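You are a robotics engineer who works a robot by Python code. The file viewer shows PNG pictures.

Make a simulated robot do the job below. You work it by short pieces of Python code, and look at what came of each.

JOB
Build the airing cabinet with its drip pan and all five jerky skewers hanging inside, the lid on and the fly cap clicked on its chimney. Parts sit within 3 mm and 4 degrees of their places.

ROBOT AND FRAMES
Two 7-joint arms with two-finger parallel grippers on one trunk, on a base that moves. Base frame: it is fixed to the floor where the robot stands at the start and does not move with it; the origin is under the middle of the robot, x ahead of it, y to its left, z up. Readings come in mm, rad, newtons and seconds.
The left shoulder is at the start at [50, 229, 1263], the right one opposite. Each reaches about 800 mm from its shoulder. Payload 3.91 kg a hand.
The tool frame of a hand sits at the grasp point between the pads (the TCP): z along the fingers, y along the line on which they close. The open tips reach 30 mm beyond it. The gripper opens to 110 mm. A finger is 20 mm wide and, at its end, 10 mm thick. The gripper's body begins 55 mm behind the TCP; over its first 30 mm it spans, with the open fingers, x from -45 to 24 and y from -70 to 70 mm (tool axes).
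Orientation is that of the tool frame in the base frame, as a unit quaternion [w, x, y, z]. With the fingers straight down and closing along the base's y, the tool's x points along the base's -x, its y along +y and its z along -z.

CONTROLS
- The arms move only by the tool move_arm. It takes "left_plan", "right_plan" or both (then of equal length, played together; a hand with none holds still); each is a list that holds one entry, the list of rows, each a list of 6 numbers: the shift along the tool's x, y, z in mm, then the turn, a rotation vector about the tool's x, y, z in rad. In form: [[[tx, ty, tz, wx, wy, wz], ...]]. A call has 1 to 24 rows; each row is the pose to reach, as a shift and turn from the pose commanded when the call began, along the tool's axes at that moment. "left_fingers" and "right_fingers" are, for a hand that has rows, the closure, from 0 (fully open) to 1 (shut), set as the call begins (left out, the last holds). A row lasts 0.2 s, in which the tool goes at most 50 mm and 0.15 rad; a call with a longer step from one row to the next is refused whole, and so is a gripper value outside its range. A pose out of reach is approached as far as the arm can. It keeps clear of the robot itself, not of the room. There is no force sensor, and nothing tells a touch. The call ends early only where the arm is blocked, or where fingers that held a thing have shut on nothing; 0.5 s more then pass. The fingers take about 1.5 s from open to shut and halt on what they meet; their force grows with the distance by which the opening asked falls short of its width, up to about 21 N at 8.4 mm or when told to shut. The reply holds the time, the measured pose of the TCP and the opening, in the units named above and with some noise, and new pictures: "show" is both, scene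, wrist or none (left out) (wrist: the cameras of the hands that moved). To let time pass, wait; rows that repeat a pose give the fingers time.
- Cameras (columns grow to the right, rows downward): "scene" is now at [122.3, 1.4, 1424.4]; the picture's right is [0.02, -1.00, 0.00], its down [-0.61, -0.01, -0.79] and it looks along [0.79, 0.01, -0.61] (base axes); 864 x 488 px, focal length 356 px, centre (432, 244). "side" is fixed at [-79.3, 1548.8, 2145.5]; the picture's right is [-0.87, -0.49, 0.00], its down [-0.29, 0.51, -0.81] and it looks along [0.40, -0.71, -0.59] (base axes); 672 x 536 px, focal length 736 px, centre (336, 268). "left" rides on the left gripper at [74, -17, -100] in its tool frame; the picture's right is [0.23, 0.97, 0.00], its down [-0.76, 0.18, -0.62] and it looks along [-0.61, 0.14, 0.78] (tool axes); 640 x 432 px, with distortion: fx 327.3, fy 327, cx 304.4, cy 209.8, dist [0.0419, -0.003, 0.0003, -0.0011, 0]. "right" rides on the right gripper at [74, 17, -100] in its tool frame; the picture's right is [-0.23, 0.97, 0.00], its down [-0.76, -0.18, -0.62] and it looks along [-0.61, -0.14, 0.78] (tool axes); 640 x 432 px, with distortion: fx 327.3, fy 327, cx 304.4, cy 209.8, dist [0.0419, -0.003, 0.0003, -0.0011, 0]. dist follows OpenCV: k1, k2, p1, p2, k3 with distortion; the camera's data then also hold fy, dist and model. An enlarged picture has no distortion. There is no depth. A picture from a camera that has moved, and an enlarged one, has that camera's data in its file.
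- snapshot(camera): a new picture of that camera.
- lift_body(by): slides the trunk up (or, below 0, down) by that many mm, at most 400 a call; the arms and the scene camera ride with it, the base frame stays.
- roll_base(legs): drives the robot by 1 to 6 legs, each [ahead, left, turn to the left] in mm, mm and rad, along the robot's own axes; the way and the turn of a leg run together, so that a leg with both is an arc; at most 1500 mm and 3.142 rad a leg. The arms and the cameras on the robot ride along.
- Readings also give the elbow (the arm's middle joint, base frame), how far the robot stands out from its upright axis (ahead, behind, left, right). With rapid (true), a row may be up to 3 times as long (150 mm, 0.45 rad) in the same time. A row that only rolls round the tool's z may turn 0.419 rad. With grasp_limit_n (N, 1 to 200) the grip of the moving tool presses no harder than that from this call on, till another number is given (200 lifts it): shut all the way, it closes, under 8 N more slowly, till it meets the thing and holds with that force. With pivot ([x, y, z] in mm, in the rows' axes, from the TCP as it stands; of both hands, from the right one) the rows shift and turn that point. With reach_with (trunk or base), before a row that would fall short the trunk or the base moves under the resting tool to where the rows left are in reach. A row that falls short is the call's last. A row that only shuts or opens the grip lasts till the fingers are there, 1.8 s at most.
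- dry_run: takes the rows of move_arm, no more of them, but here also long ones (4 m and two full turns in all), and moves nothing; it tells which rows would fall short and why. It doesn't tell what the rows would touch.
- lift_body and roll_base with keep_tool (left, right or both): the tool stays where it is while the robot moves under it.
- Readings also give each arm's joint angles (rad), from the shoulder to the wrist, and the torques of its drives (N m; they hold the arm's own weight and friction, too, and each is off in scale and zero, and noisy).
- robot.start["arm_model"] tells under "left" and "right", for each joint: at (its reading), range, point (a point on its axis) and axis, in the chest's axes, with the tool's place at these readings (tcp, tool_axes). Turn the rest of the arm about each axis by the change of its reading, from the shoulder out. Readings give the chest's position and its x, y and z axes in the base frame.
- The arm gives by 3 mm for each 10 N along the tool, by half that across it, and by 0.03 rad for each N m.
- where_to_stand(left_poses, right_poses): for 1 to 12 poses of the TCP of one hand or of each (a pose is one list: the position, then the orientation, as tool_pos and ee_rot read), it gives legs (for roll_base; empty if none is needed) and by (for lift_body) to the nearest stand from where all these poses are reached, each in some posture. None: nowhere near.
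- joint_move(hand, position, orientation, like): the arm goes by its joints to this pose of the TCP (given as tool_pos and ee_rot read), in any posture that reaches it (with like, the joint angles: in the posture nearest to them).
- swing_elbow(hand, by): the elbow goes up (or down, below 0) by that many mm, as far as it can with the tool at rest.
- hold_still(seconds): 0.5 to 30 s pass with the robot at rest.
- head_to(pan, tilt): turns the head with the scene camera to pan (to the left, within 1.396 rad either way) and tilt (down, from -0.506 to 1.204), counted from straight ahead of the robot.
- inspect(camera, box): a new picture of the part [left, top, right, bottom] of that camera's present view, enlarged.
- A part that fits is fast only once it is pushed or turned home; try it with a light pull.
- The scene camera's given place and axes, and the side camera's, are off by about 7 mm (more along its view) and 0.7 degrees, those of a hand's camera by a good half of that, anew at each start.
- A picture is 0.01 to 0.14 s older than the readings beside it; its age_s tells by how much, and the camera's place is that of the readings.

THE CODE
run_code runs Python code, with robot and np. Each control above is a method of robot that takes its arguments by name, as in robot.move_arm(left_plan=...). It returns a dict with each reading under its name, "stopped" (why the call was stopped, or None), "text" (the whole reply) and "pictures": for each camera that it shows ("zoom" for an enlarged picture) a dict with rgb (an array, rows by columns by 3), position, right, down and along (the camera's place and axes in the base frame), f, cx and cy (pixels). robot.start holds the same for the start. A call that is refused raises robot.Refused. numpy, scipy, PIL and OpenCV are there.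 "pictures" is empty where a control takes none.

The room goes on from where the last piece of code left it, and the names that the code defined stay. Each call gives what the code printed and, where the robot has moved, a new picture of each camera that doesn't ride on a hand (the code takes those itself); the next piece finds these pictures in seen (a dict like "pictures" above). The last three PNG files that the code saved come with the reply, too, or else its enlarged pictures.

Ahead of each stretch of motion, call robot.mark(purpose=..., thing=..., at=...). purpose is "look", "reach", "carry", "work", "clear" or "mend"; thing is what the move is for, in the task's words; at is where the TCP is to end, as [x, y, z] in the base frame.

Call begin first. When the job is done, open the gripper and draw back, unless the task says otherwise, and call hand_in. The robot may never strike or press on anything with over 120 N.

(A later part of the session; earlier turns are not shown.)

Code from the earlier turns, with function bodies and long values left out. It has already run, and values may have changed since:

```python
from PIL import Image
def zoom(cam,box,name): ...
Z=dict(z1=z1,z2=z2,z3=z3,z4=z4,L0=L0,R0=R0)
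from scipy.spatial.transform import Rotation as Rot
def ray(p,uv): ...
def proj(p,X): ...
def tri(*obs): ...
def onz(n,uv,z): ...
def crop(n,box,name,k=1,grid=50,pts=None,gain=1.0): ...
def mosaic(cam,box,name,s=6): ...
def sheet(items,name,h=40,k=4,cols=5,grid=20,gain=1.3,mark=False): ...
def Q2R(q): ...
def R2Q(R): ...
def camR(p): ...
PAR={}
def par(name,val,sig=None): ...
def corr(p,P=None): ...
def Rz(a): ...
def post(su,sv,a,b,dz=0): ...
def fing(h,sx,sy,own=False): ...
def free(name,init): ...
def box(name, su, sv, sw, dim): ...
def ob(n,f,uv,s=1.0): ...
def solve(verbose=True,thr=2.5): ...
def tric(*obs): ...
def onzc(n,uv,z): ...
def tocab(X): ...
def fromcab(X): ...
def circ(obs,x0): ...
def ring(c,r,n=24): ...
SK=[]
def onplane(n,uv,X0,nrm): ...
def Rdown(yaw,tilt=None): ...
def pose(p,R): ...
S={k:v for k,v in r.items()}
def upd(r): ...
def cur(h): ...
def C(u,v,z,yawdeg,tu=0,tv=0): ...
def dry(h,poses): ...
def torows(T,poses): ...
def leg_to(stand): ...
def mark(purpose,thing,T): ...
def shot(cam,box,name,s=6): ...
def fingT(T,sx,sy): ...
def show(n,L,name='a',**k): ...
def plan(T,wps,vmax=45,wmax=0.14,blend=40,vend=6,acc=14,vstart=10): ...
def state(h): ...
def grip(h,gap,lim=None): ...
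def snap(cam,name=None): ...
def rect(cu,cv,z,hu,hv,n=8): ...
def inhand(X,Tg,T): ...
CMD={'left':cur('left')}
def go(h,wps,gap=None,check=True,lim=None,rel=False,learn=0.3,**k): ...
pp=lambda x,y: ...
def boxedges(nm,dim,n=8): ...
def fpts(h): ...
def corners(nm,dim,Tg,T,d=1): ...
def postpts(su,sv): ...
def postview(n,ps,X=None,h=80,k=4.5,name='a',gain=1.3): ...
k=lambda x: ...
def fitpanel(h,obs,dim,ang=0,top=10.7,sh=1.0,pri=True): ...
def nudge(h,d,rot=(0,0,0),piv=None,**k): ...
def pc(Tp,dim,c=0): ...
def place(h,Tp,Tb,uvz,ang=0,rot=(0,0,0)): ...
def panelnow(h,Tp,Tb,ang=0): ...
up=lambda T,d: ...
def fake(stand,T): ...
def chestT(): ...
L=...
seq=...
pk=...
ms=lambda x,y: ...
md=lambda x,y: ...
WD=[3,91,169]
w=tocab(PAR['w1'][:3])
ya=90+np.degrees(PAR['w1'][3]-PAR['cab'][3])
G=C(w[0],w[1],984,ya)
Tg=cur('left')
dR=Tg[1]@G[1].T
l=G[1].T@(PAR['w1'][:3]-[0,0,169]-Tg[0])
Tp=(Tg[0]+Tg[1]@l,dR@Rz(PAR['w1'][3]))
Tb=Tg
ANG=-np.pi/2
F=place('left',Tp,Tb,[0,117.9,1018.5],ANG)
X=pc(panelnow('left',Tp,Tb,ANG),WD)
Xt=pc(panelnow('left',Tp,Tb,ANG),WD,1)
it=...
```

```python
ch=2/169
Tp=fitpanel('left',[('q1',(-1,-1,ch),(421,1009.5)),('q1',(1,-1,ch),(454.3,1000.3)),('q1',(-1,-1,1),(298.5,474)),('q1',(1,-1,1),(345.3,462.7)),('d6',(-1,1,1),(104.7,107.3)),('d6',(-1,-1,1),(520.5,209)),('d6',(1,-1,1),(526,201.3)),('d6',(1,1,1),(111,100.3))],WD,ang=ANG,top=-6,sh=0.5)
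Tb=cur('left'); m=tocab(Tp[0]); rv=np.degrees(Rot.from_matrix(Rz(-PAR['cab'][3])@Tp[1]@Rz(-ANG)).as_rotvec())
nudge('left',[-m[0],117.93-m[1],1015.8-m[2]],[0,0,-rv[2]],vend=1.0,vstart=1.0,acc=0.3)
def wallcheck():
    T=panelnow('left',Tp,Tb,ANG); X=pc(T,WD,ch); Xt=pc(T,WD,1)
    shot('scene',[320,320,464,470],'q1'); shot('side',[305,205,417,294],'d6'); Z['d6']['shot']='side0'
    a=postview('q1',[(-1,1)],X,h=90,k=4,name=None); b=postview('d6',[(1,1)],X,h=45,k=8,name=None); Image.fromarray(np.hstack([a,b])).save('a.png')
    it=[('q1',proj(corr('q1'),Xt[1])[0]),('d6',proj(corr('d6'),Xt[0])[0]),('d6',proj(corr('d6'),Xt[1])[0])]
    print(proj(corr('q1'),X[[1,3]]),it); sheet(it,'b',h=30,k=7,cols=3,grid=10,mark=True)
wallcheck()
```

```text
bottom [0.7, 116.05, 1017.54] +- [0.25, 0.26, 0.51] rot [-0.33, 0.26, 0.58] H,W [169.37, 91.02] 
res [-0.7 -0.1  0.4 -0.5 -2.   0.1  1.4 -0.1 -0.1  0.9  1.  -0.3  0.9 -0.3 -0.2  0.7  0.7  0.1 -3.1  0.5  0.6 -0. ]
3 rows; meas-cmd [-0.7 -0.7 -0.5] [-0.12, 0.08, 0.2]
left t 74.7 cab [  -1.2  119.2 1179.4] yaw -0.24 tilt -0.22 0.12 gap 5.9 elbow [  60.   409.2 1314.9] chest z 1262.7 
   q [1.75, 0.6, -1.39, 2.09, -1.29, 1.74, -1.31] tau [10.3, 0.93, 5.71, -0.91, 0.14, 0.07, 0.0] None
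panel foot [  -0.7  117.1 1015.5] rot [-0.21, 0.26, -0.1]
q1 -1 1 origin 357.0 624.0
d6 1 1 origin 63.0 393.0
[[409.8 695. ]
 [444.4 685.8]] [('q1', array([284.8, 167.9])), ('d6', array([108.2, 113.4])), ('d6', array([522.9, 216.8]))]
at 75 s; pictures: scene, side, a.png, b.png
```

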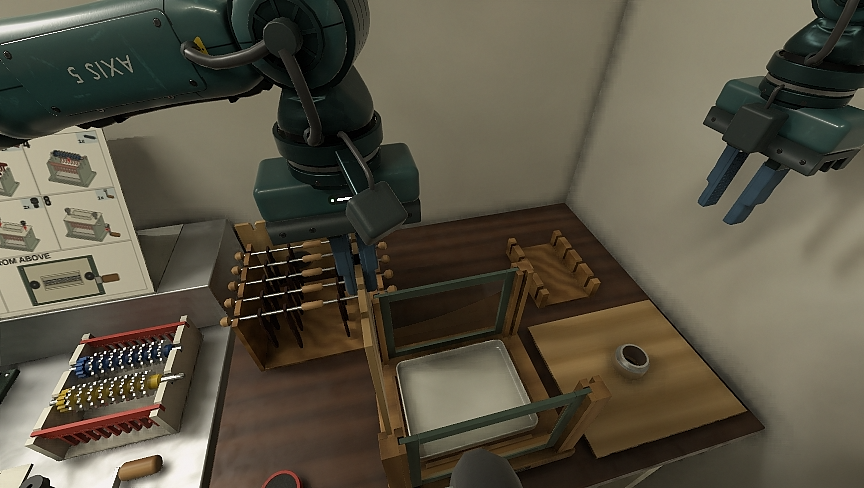

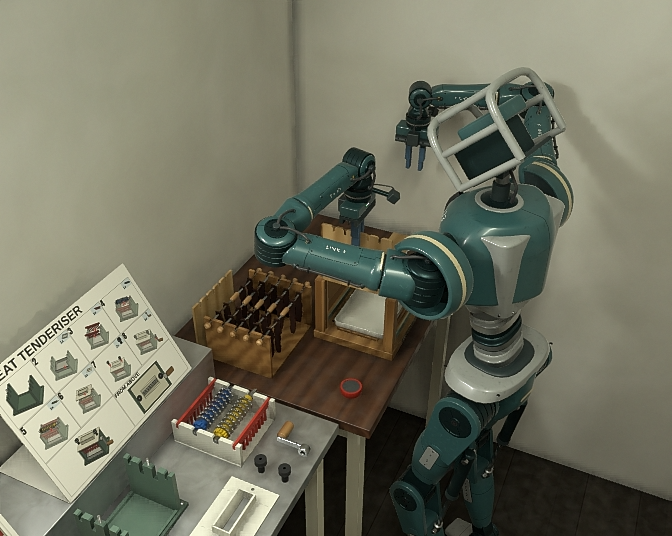

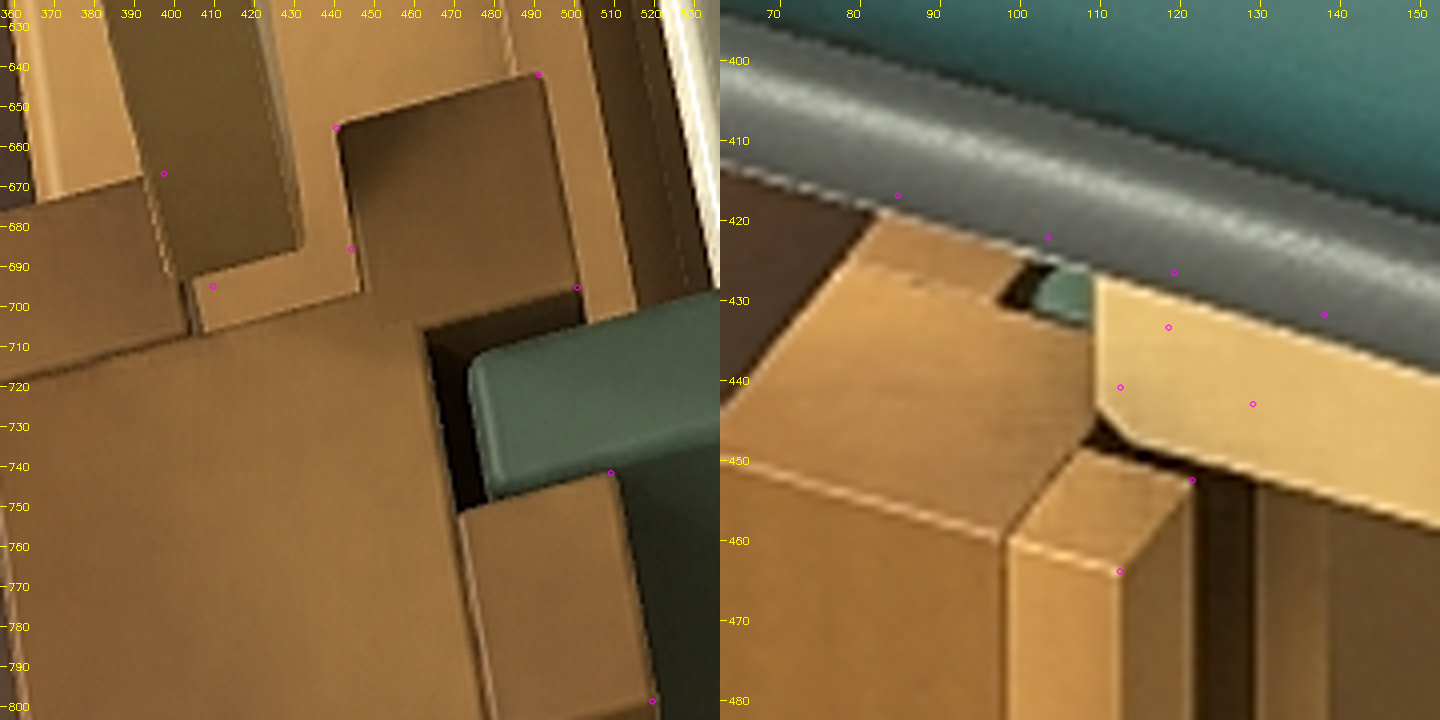

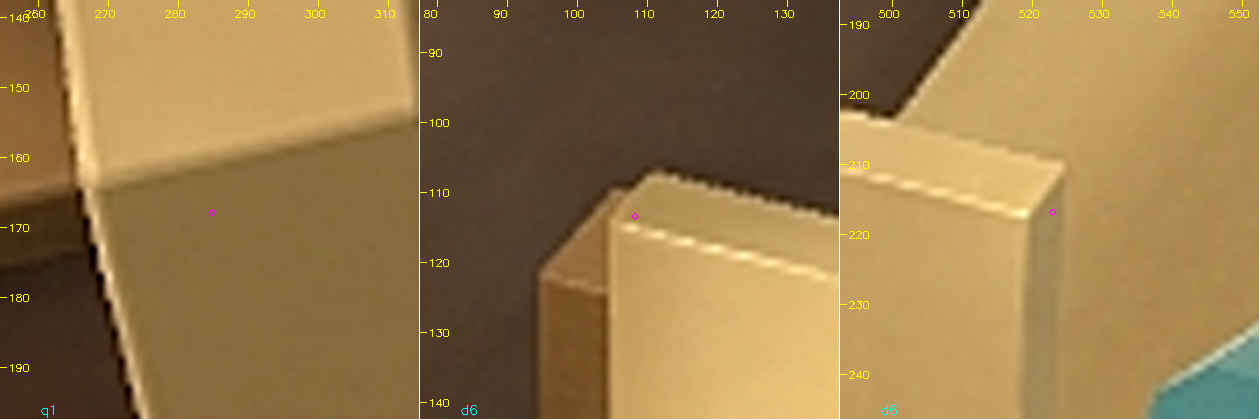

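```python
Tp=fitpanel('left',[('q1',(-1,-1,ch),(399,695.5)),('q1',(1,-1,ch),(432.7,686.3)),('q1',(-1,-1,1),(267.5,165)),('q1',(1,-1,1),(314,153.5)),('d6',(-1,1,1),(104.7,114.5)),('d6',(-1,-1,1),(519.5,217.5)),('d6',(1,-1,1),(525,209.5)),('d6',(1,1,1),(111,107)),('d6',(-1,1,ch),(109.5,443.5))],WD,ang=ANG,top=-6,sh=0.5,pri=False)
Tb=cur('left'); m=tocab(Tp[0]); rv=np.degrees(Rot.from_matrix(Rz(-PAR['cab'][3])@Tp[1]@Rz(-ANG)).as_rotvec())
nudge('left',[-m[0],117.93-m[1],1014.2-m[2]],[0,0,-rv[2]],vend=0.7,vstart=0.7,acc=0.2)
wallcheck()
```

```text
bottom [-0.45, 119.05, 1015.82] +- [0.23, 0.33, 0.48] rot [-0.29, 0.34, -0.06] H,W [169.36, 91.04] 
res [-0.6 -0.1  0.4 -0.1 -2.  -0.3  2.   0.  -0.1  0.2  0.4  0.1  0.4  0.5 -0.1  0.6  0.4 -0.5  0.7  0.2]
3 rows; meas-cmd [-0.1 -1.7  0.5] [-0.11, 0.07, 0.12]
left t 75.5 cab [  -0.2  117.  1178.7] yaw -0.24 tilt -0.22 0.12 gap 5.9 elbow [  59.5  411.3 1311.9] chest z 1262.7 
   q [1.75, 0.59, -1.39, 2.09, -1.3, 1.73, -1.31] tau [10.34, 0.12, 5.52, -1.55, 0.02, -0.02, 0.03] None
panel foot [   0.6  116.9 1015.1] rot [-0.29, 0.34, -0.06]
q1 -1 1 origin 357.0 624.0
d6 1 1 origin 63.0 393.0
[[411.1 687.2]
 [445.6 678. ]] [('q1', array([285.1, 157.8])), ('d6', array([104.8, 113.8])), ('d6', array([519.3, 216.4]))]
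at 76 s; pictures: scene, side, a.png, b.png
```

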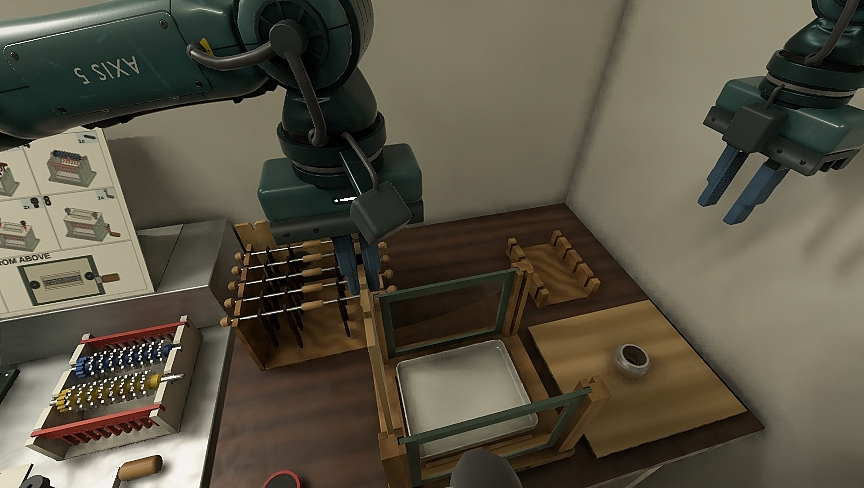

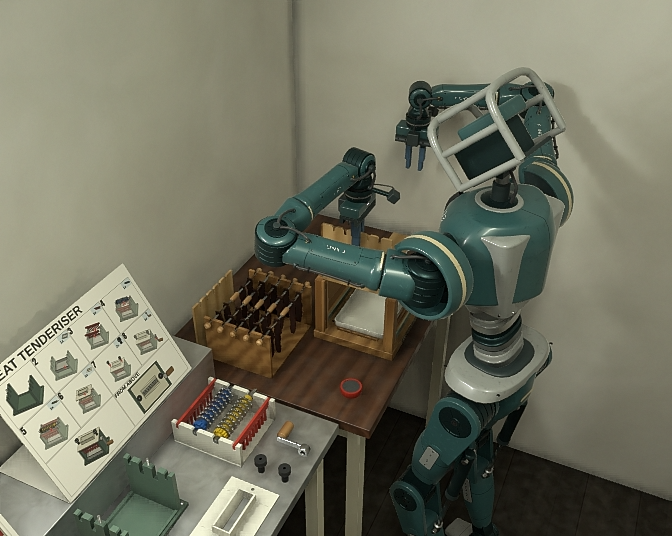

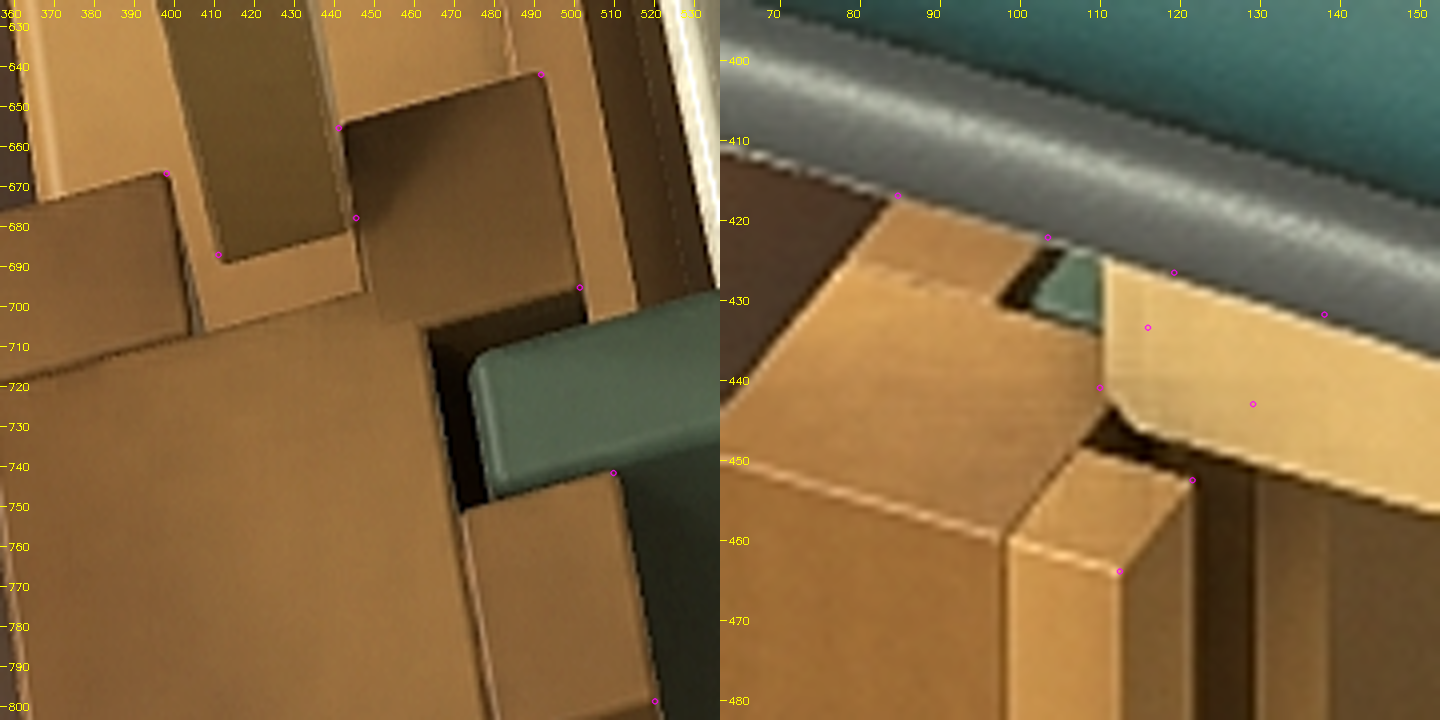

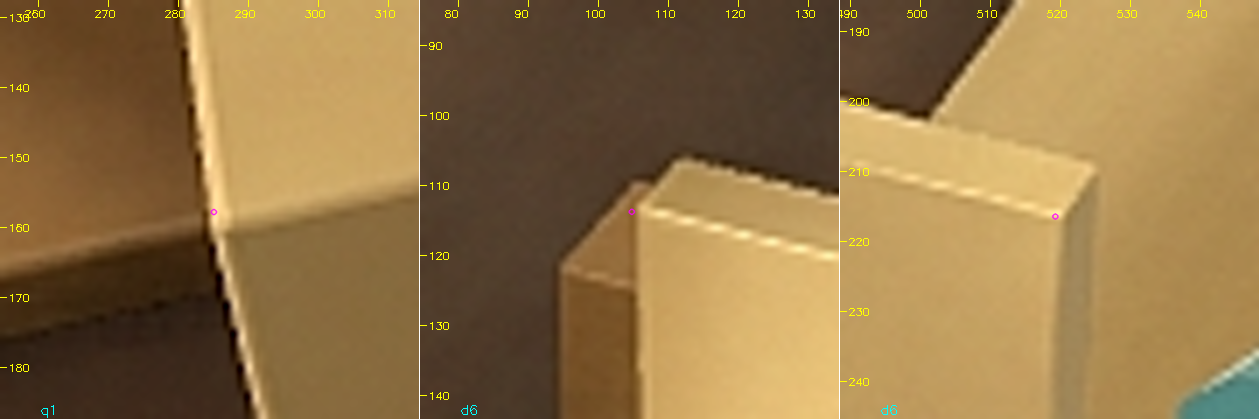

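```python
nudge('left',[0,0.25,-1.8],vend=0.7,vstart=0.7,acc=0.2)
wallcheck()
```

```text
3 rows; meas-cmd [-0.5 -1.6  1.7] [-0.22, -0.16, 0.11]
left t 76.3 cab [  -0.6  117.3 1178.2] yaw -0.24 tilt -0.35 -0.10 gap 5.9 elbow [  59.5  411.3 1311.9] chest z 1262.7 
   q [1.75, 0.59, -1.39, 2.09, -1.3, 1.73, -1.3] tau [10.35, 0.21, 4.77, -1.63, 0.03, 0.15, 0.07] None
panel foot [   0.7  116.7 1014.6] rot [-0.42, 0.11, -0.06]
q1 -1 1 origin 357.0 623.0
d6 1 1 origin 63.0 393.0
[[412.  687.1]
 [446.4 677.9]] [('q1', array([284.4, 164.6])), ('d6', array([105.6, 114.6])), ('d6', array([520.1, 218.9]))]
at 76 s; pictures: scene, side, a.png, b.png
```

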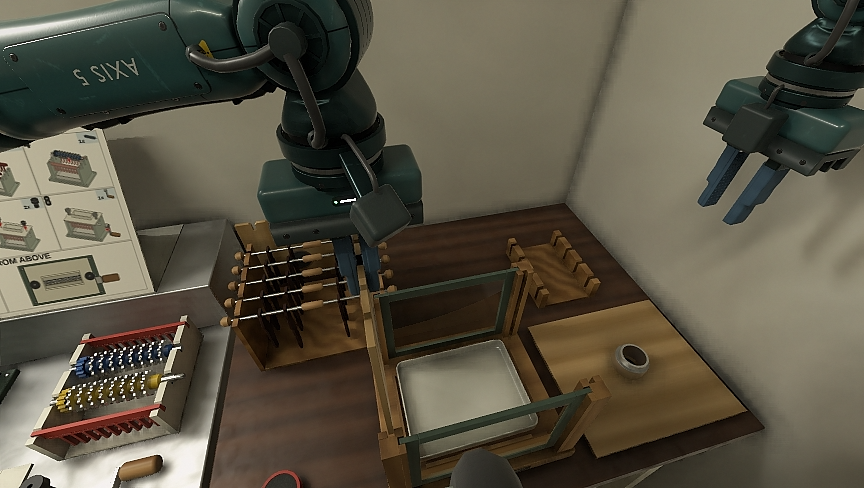

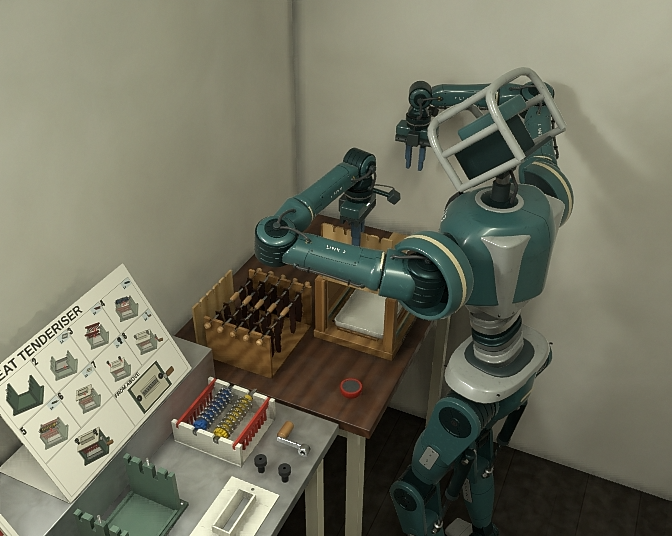

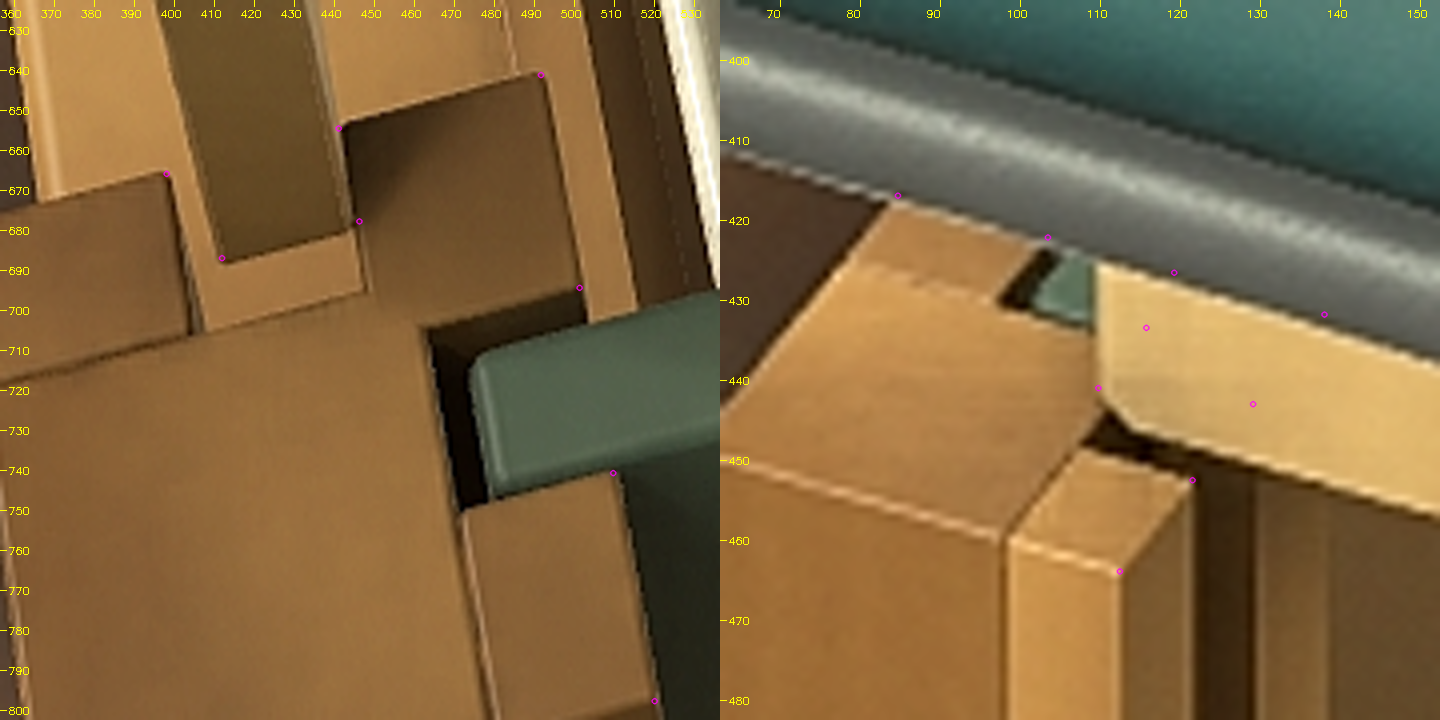

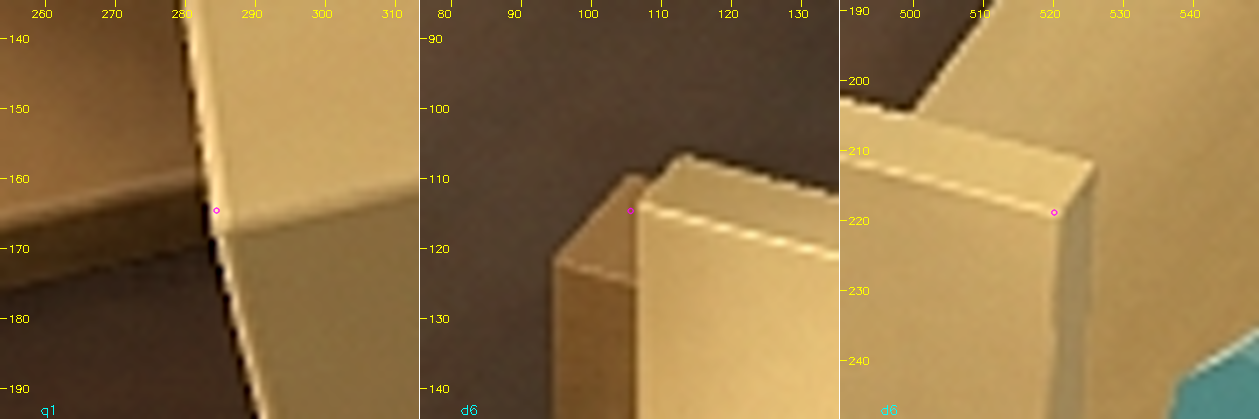

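```python
nudge('left',[0,1.5,-0.3],vend=0.6,vstart=0.6,acc=0.2)
wallcheck()
```

```text
3 rows; meas-cmd [-0.8  1.6  2.4] [-0.55, -0.13, 0.1]
left t 77.1 cab [  -1.   121.8 1178.7] yaw -0.24 tilt -0.69 -0.08 gap 5.9 elbow [  58.5  409.7 1313.9] chest z 1262.6 
   q [1.74, 0.6, -1.39, 2.1, -1.3, 1.73, -1.31] tau [9.37, 1.15, 4.3, -1.12, 0.15, 0.38, -0.03] None
panel foot [   0.4  120.3 1015.1] rot [-0.76, 0.13, -0.06]
q1 -1 1 origin 356.0 624.0
d6 1 1 origin 63.0 393.0
[[390.6 694.4]
 [425.1 685. ]] [('q1', array([244.1, 174. ])), ('d6', array([101.5, 119.3])), ('d6', array([516.7, 223.8]))]
at 77 s; pictures: scene, side, a.png, b.png
```

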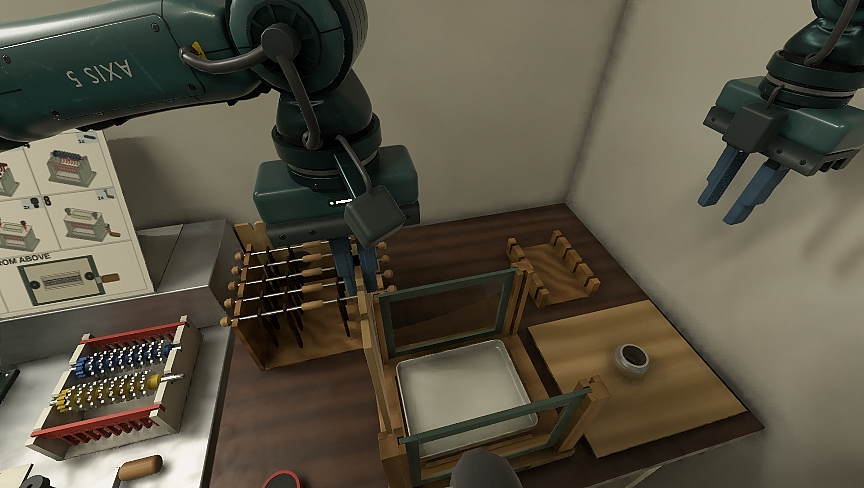

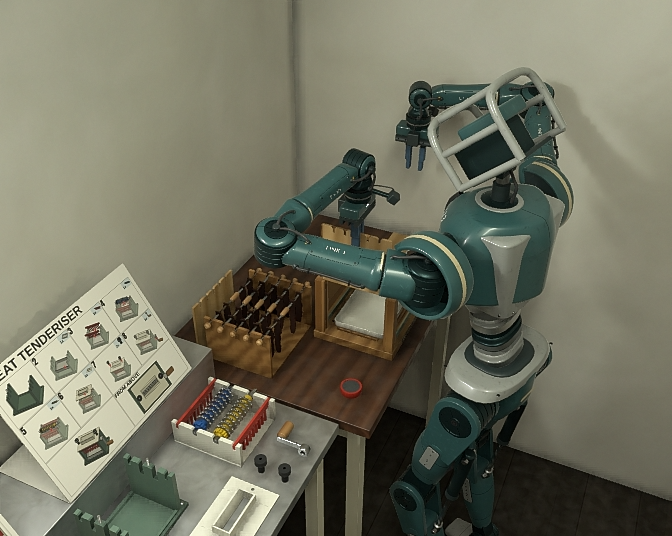

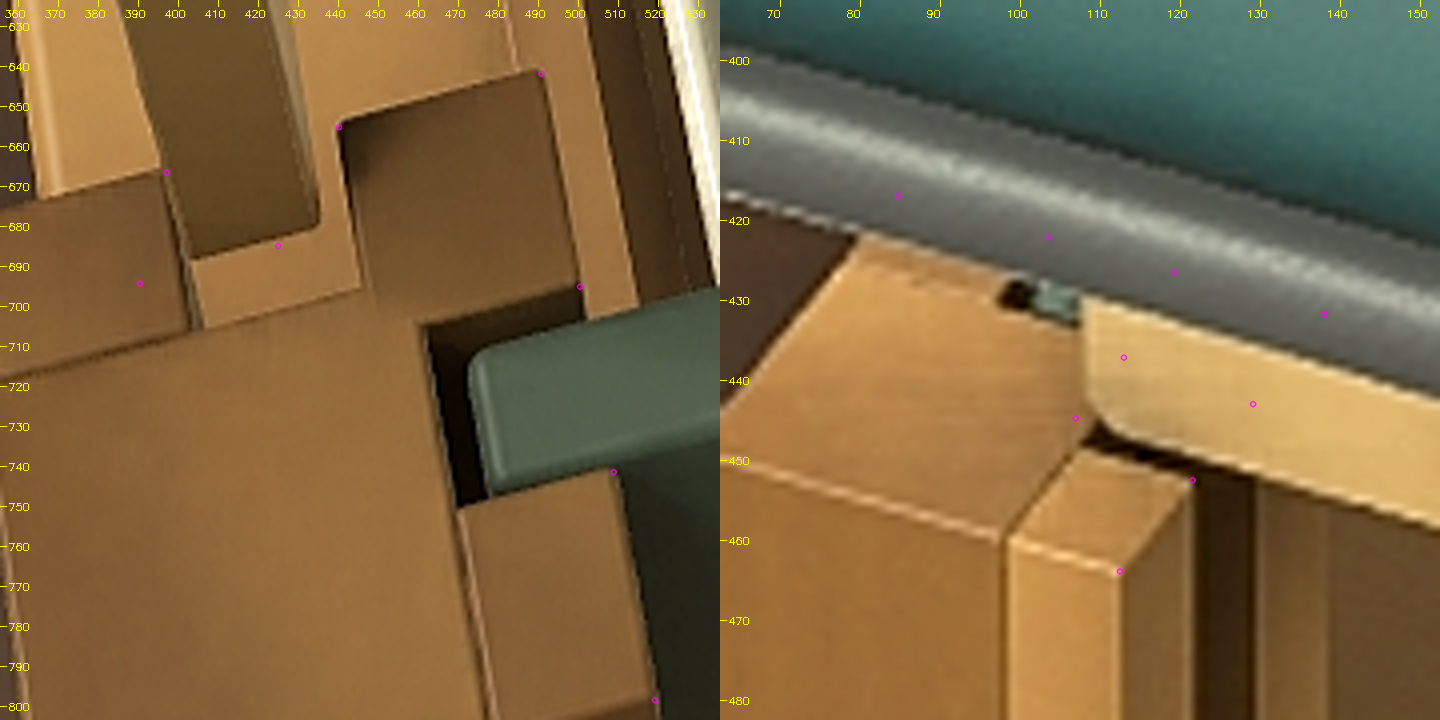

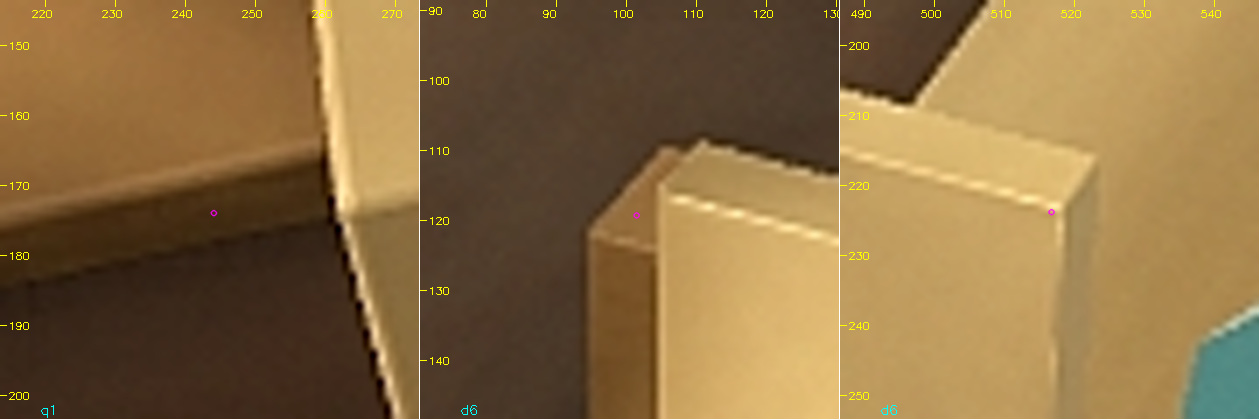

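```python
Tp=fitpanel('left',[('q1',(-1,-1,ch),(402,689.5)),('q1',(1,-1,ch),(436,680.5)),('q1',(-1,-1,1),(262,175.5)),('d6',(-1,1,1),(104.5,116)),('d6',(-1,-1,1),(518.3,223.5)),('d6',(1,-1,1),(523.7,215.7)),('d6',(1,1,1),(110.5,108.5)),('d6',(-1,1,ch),(108.2,442.5))],WD,ang=ANG,top=-6,sh=0.5,pri=False)
Tb=cur('left'); print([tocab(x) for x in pc(Tp,WD)])
nudge('left',[-1.3,-0.3,0.3],vend=0.6,vstart=0.6,acc=0.2)
wallcheck()
```

```text
bottom [1.18, 117.92, 1014.16] +- [0.23, 0.32, 0.48] rot [-0.75, -0.15, -0.34] H,W [169.32, 91.02] 
res [-0.2  0.1  0.1 -0.   0.  -0.2 -0.1  0.3  0.1  0.1  0.3  0.2  0.3  0.6 -0.2 -0.7  0.6  0.1]
[array([  92.2,  120.4, 1014.4]), array([ -89.8,  121.5, 1013.9]), array([  92.2,  114.4, 1014.4]), array([ -89.8,  115.5, 1014. ])]
2 rows; meas-cmd [-0.2 -0.4  0.9] [-0.38, -0.12, 0.09]
left t 77.6 cab [  -1.7  119.7 1177.8] yaw -0.24 tilt -0.58 -0.09 gap 5.9 elbow [  60.9  412.6 1310.8] chest z 1262.6 
   q [1.74, 0.6, -1.39, 2.1, -1.31, 1.73, -1.3] tau [10.07, 0.37, 3.8, -1.01, 0.26, 0.31, 0.1] None
panel foot [   0.4  116.1 1013.3] rot [-0.63, -0.16, -0.34]
q1 -1 1 origin 356.0 624.0
d6 1 1 origin 63.0 393.0
[[413.3 693.4]
 [447.6 684.3]] [('q1', array([282.1, 182.3])), ('d6', array([108.5, 116.7])), ('d6', array([522.1, 223.9]))]
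at 78 s; pictures: scene, side, a.png, b.png
```

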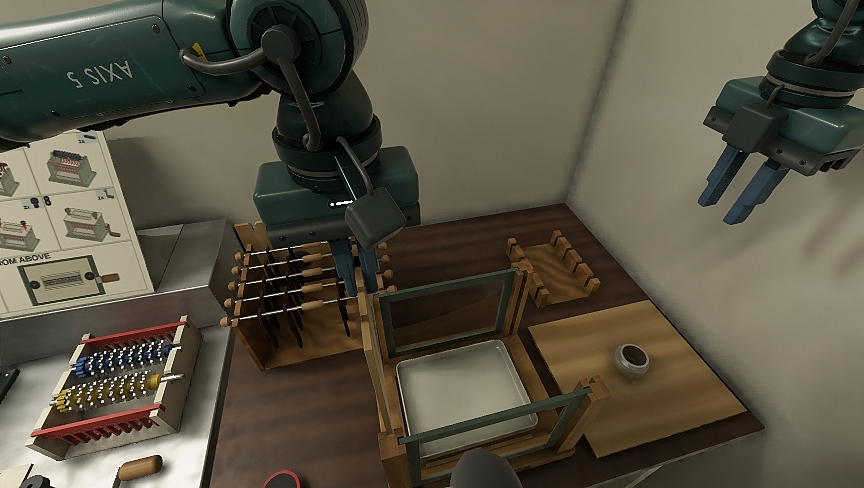

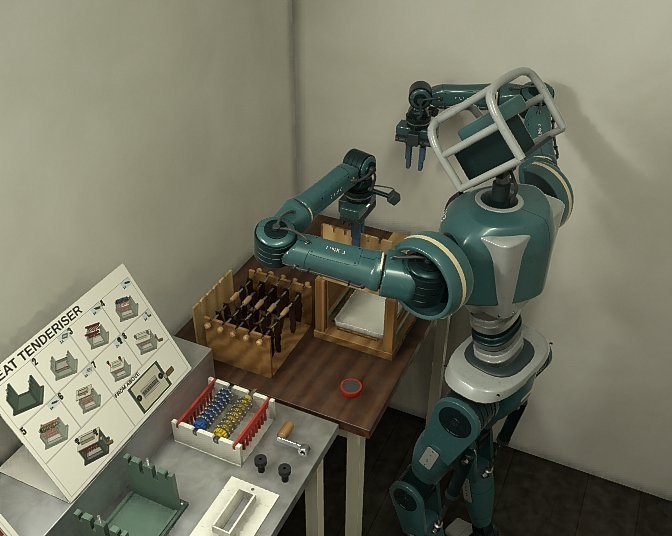

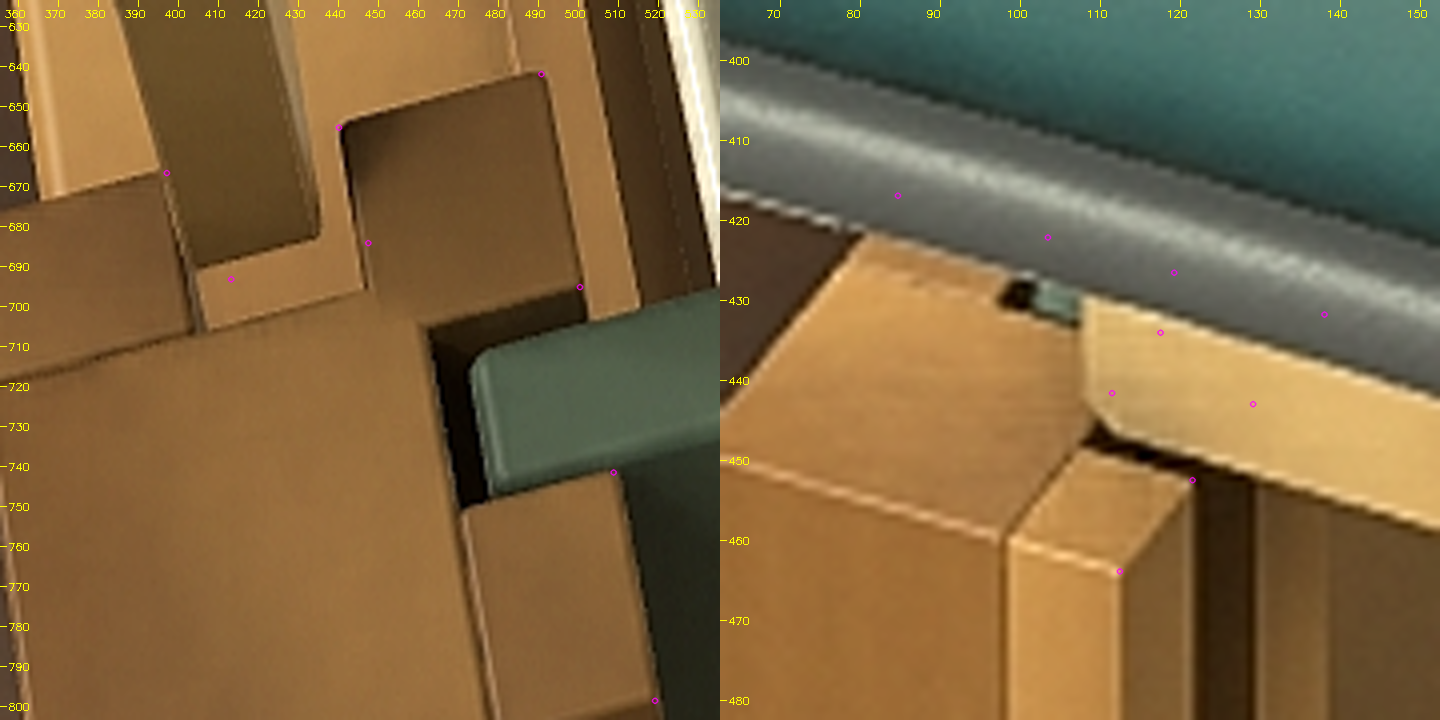

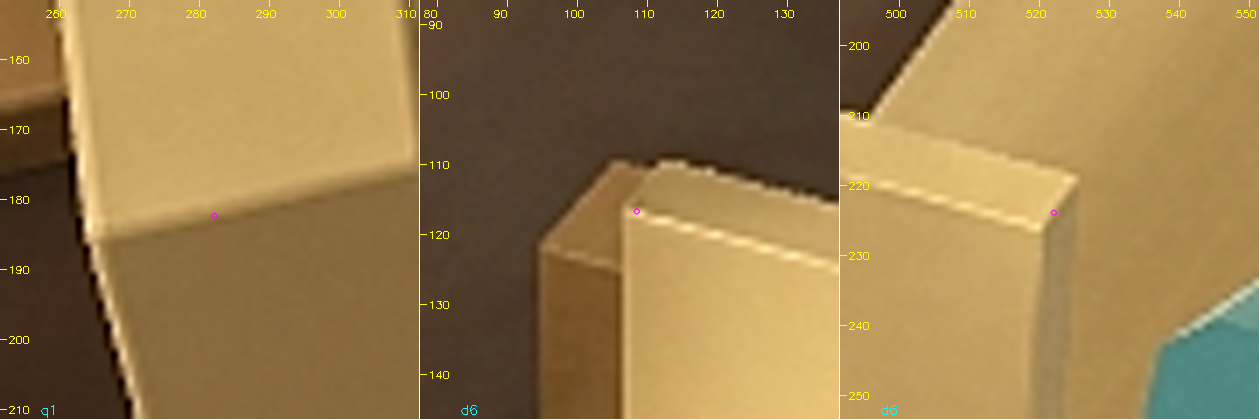

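```python
nudge('left',[0,0,0.9],[0,0.25,0.55],vend=0.8,vstart=0.8,acc=0.1)
wallcheck()
```

```text
4 rows; meas-cmd [ 0.6 -0.4  0.2] [0.12, -0.26, -0.36]
left t 78.5 cab [  -0.9  119.6 1178.1] yaw -0.13 tilt -0.11 0.00 gap 5.9 elbow [  60.9  409.8 1312.3] chest z 1262.6 
   q [1.75, 0.59, -1.39, 2.1, -1.3, 1.73, -1.3] tau [10.87, 1.62, 5.0, -0.9, 0.09, 0.28, -0.04] None
panel foot [   0.9  117.4 1013.5] rot [-0.17, -0.06, -0.23]
q1 -1 1 origin 356.0 624.0
d6 1 1 origin 63.0 393.0
[[406.4 691.6]
 [440.7 682.5]] [('q1', array([283.1, 175. ])), ('d6', array([106.6, 116. ])), ('d6', array([520.5, 222.1]))]
at 79 s; pictures: scene, side, a.png, b.png
```

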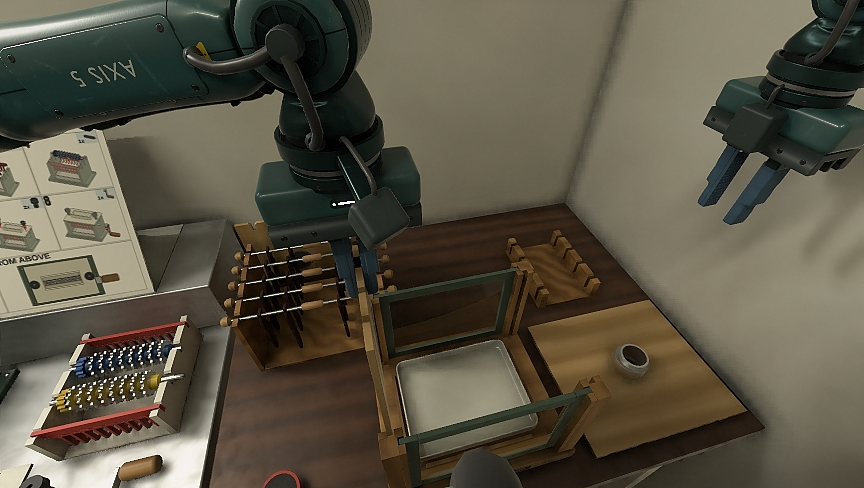

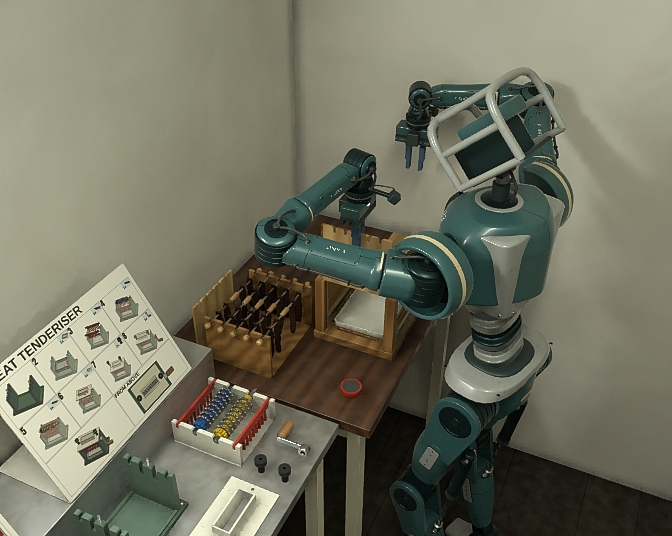

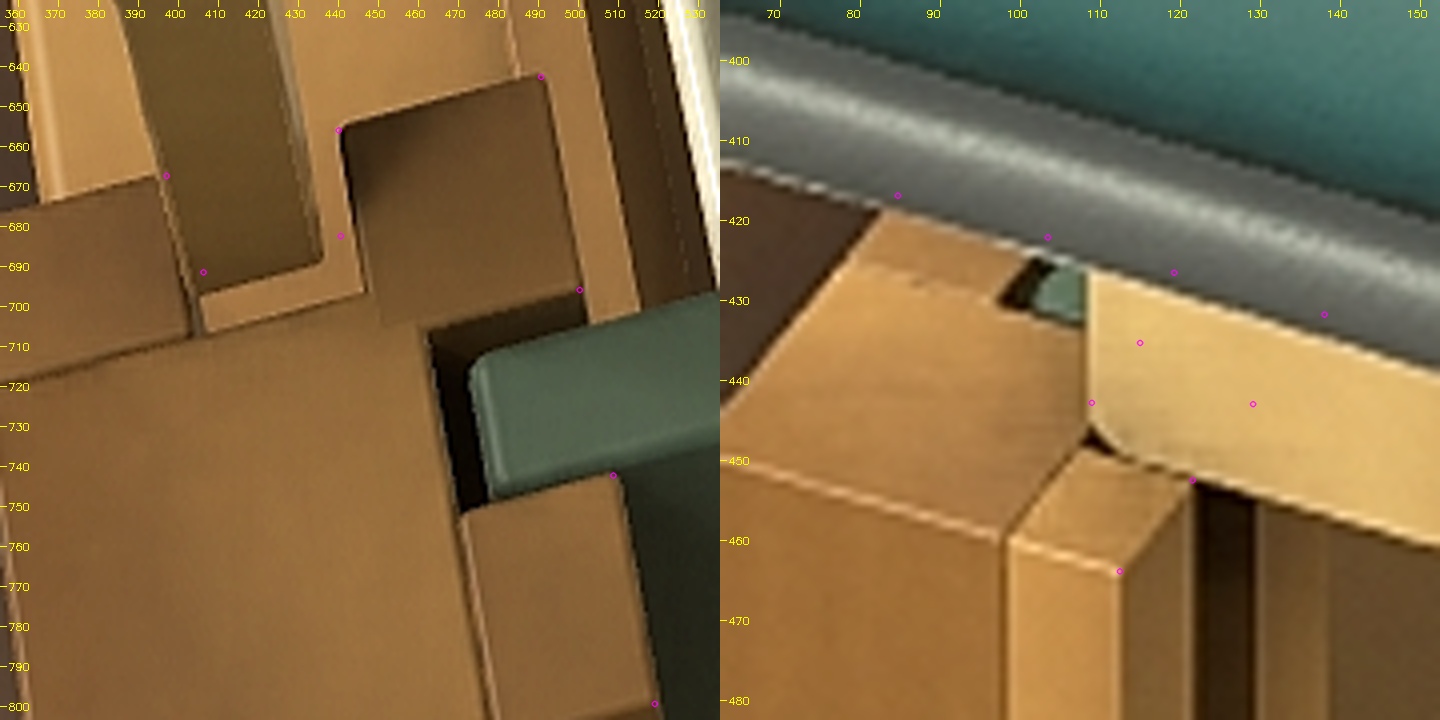

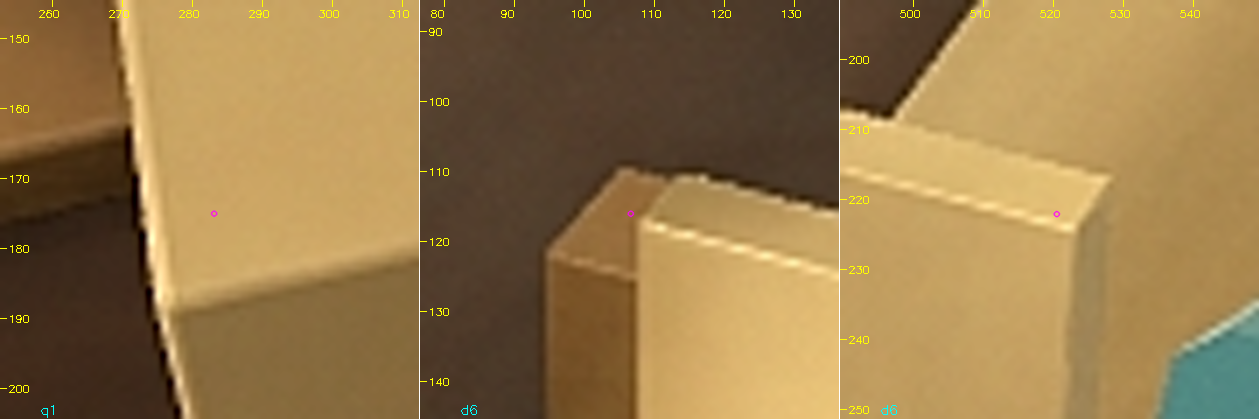

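```python
nudge('left',[0,-0.3,-4],vend=2,vstart=0.8,acc=0.4)
wallcheck()
```

```text
3 rows; meas-cmd [ 0.2 -0.3  0.7] [0.12, -0.12, -0.32]
left t 79.5 cab [  -1.3  119.3 1174.6] yaw -0.13 tilt -0.11 0.12 gap 5.9 elbow [  58.4  411.  1312.1] chest z 1262.7 
   q [1.74, 0.6, -1.39, 2.1, -1.31, 1.73, -1.3] tau [10.15, 0.79, 4.84, -1.1, 0.04, 0.34, -0.05] None
panel foot [   0.3  117.1 1010. ] rot [-0.16, 0.05, -0.23]
q1 -1 1 origin 356.0 624.0
d6 1 1 origin 63.0 393.0
[[410.3 701.8]
 [444.4 692.8]] [('q1', array([289.3, 191. ])), ('d6', array([107.7, 123.5])), ('d6', array([521.1, 228.9]))]
at 79 s; pictures: scene, side, a.png, b.png
```

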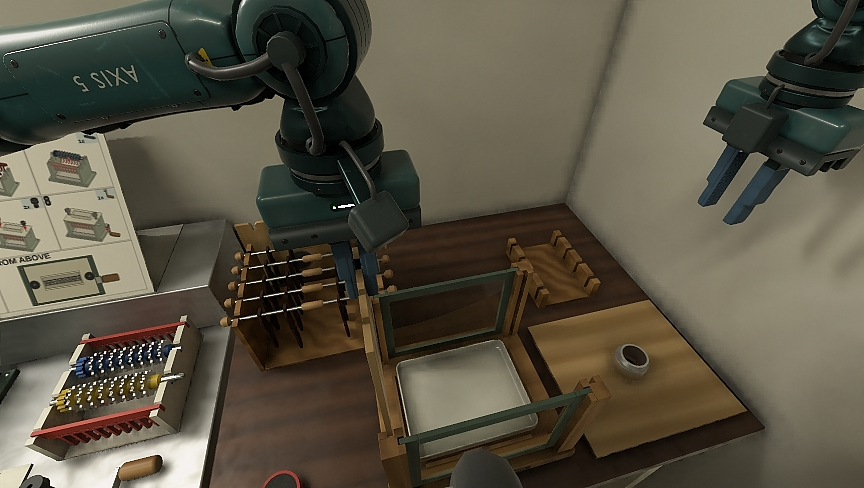

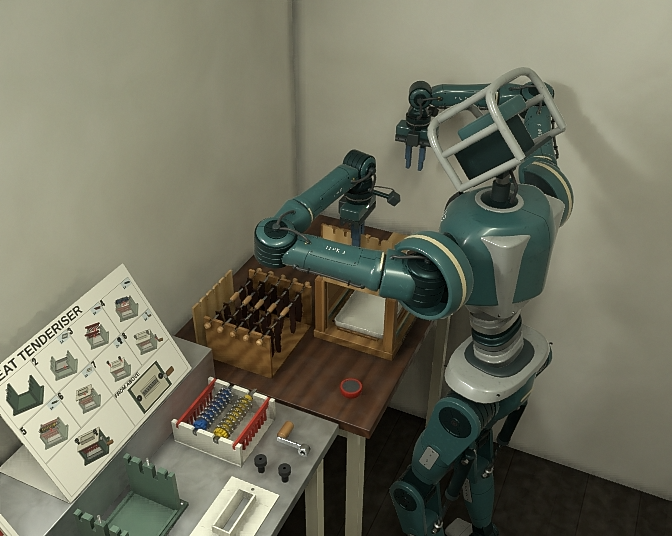

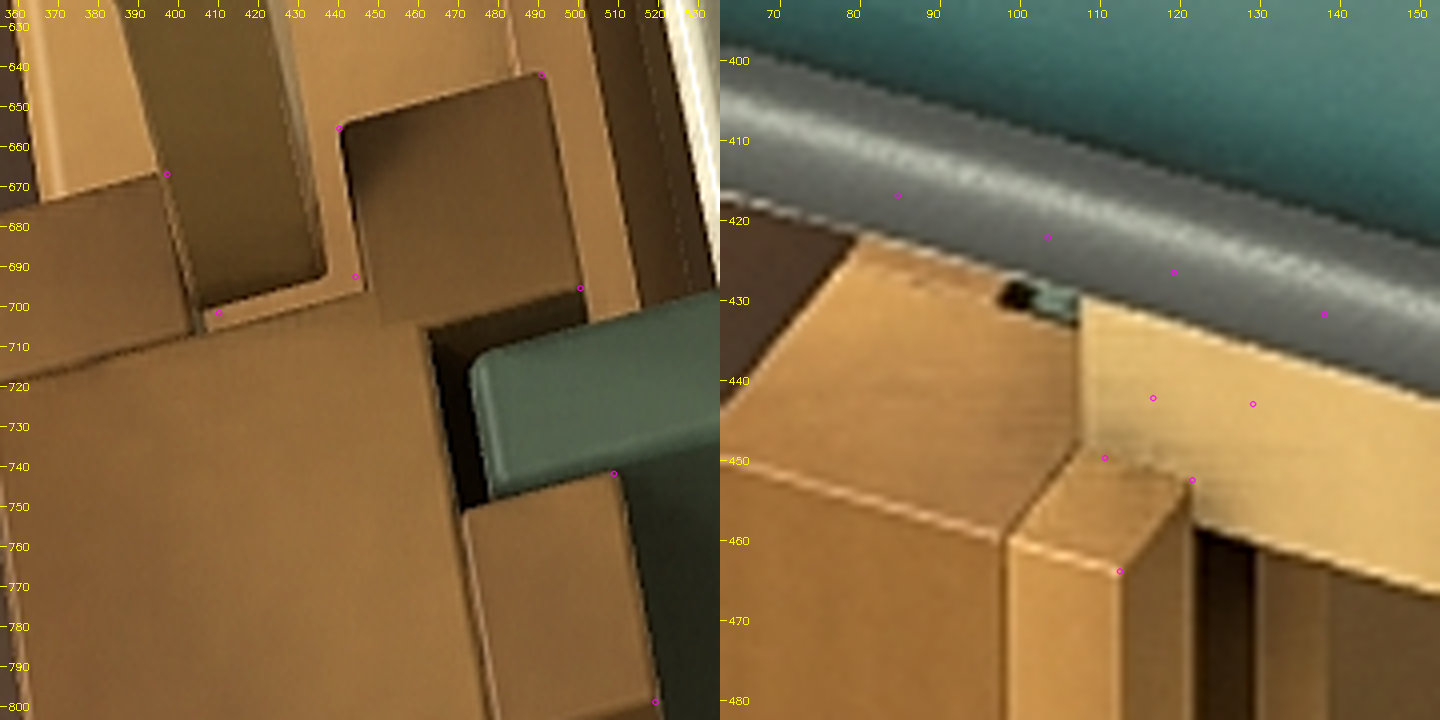

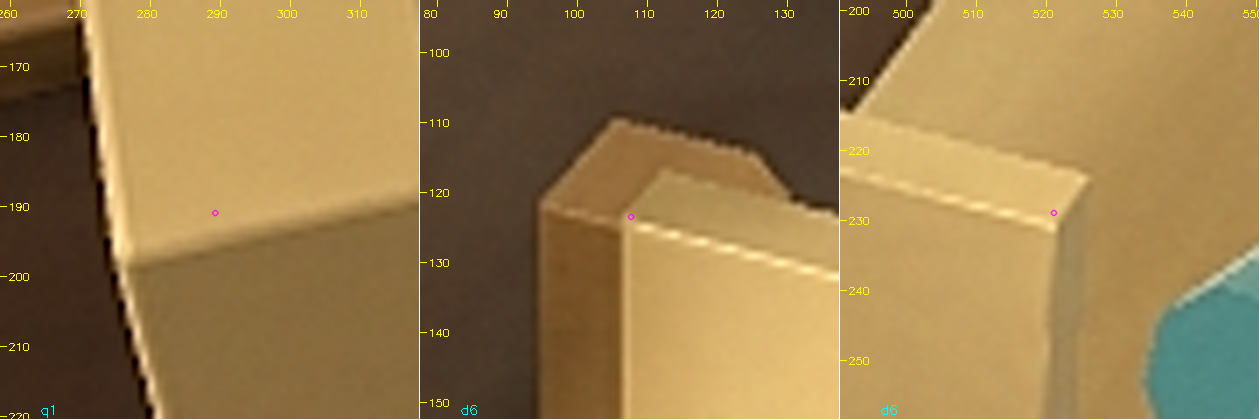

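```python
p,R=cur('left'); e=p+Rz(PAR['cab'][3])@[0,-1.1,-167.5]; mark('carry','first notched wall',(e,R))
go('left',[((p+[0,0,-8],R),4,0),((e,Rz(-0.004)@R),18,0)],rel=True,vstart=2,vend=2,acc=4)
X=pc(panelnow('left',Tp,Tb,ANG),WD,1)
shot('scene',[320,265,464,470],'q1'); postview('q1',[(-1,1),(1,1)],X,h=100,k=3.6)
```

```text
15 rows; meas-cmd [ 0.  -0.2  2.2] [0.21, -0.22, 0.05]
left t 82.6 cab [  -1.8  118.1 1008.7] yaw -0.02 tilt 0.00 0.00 gap 5.9 elbow [  62.9  409.8 1228.3] chest z 1263.0 
   q [1.45, 0.6, -1.67, 2.13, -1.75, 1.48, -1.29] tau [7.86, 0.15, 3.39, 1.41, 0.17, -0.41, -0.04] None
panel foot [  0.1 116.2 844.1] rot [-0.05, -0.07, -0.11]
q1 -1 1 origin 349.0 944.0
q1 1 1 origin 211.0 103.0
at 83 s; pictures: scene, side, a.png
```

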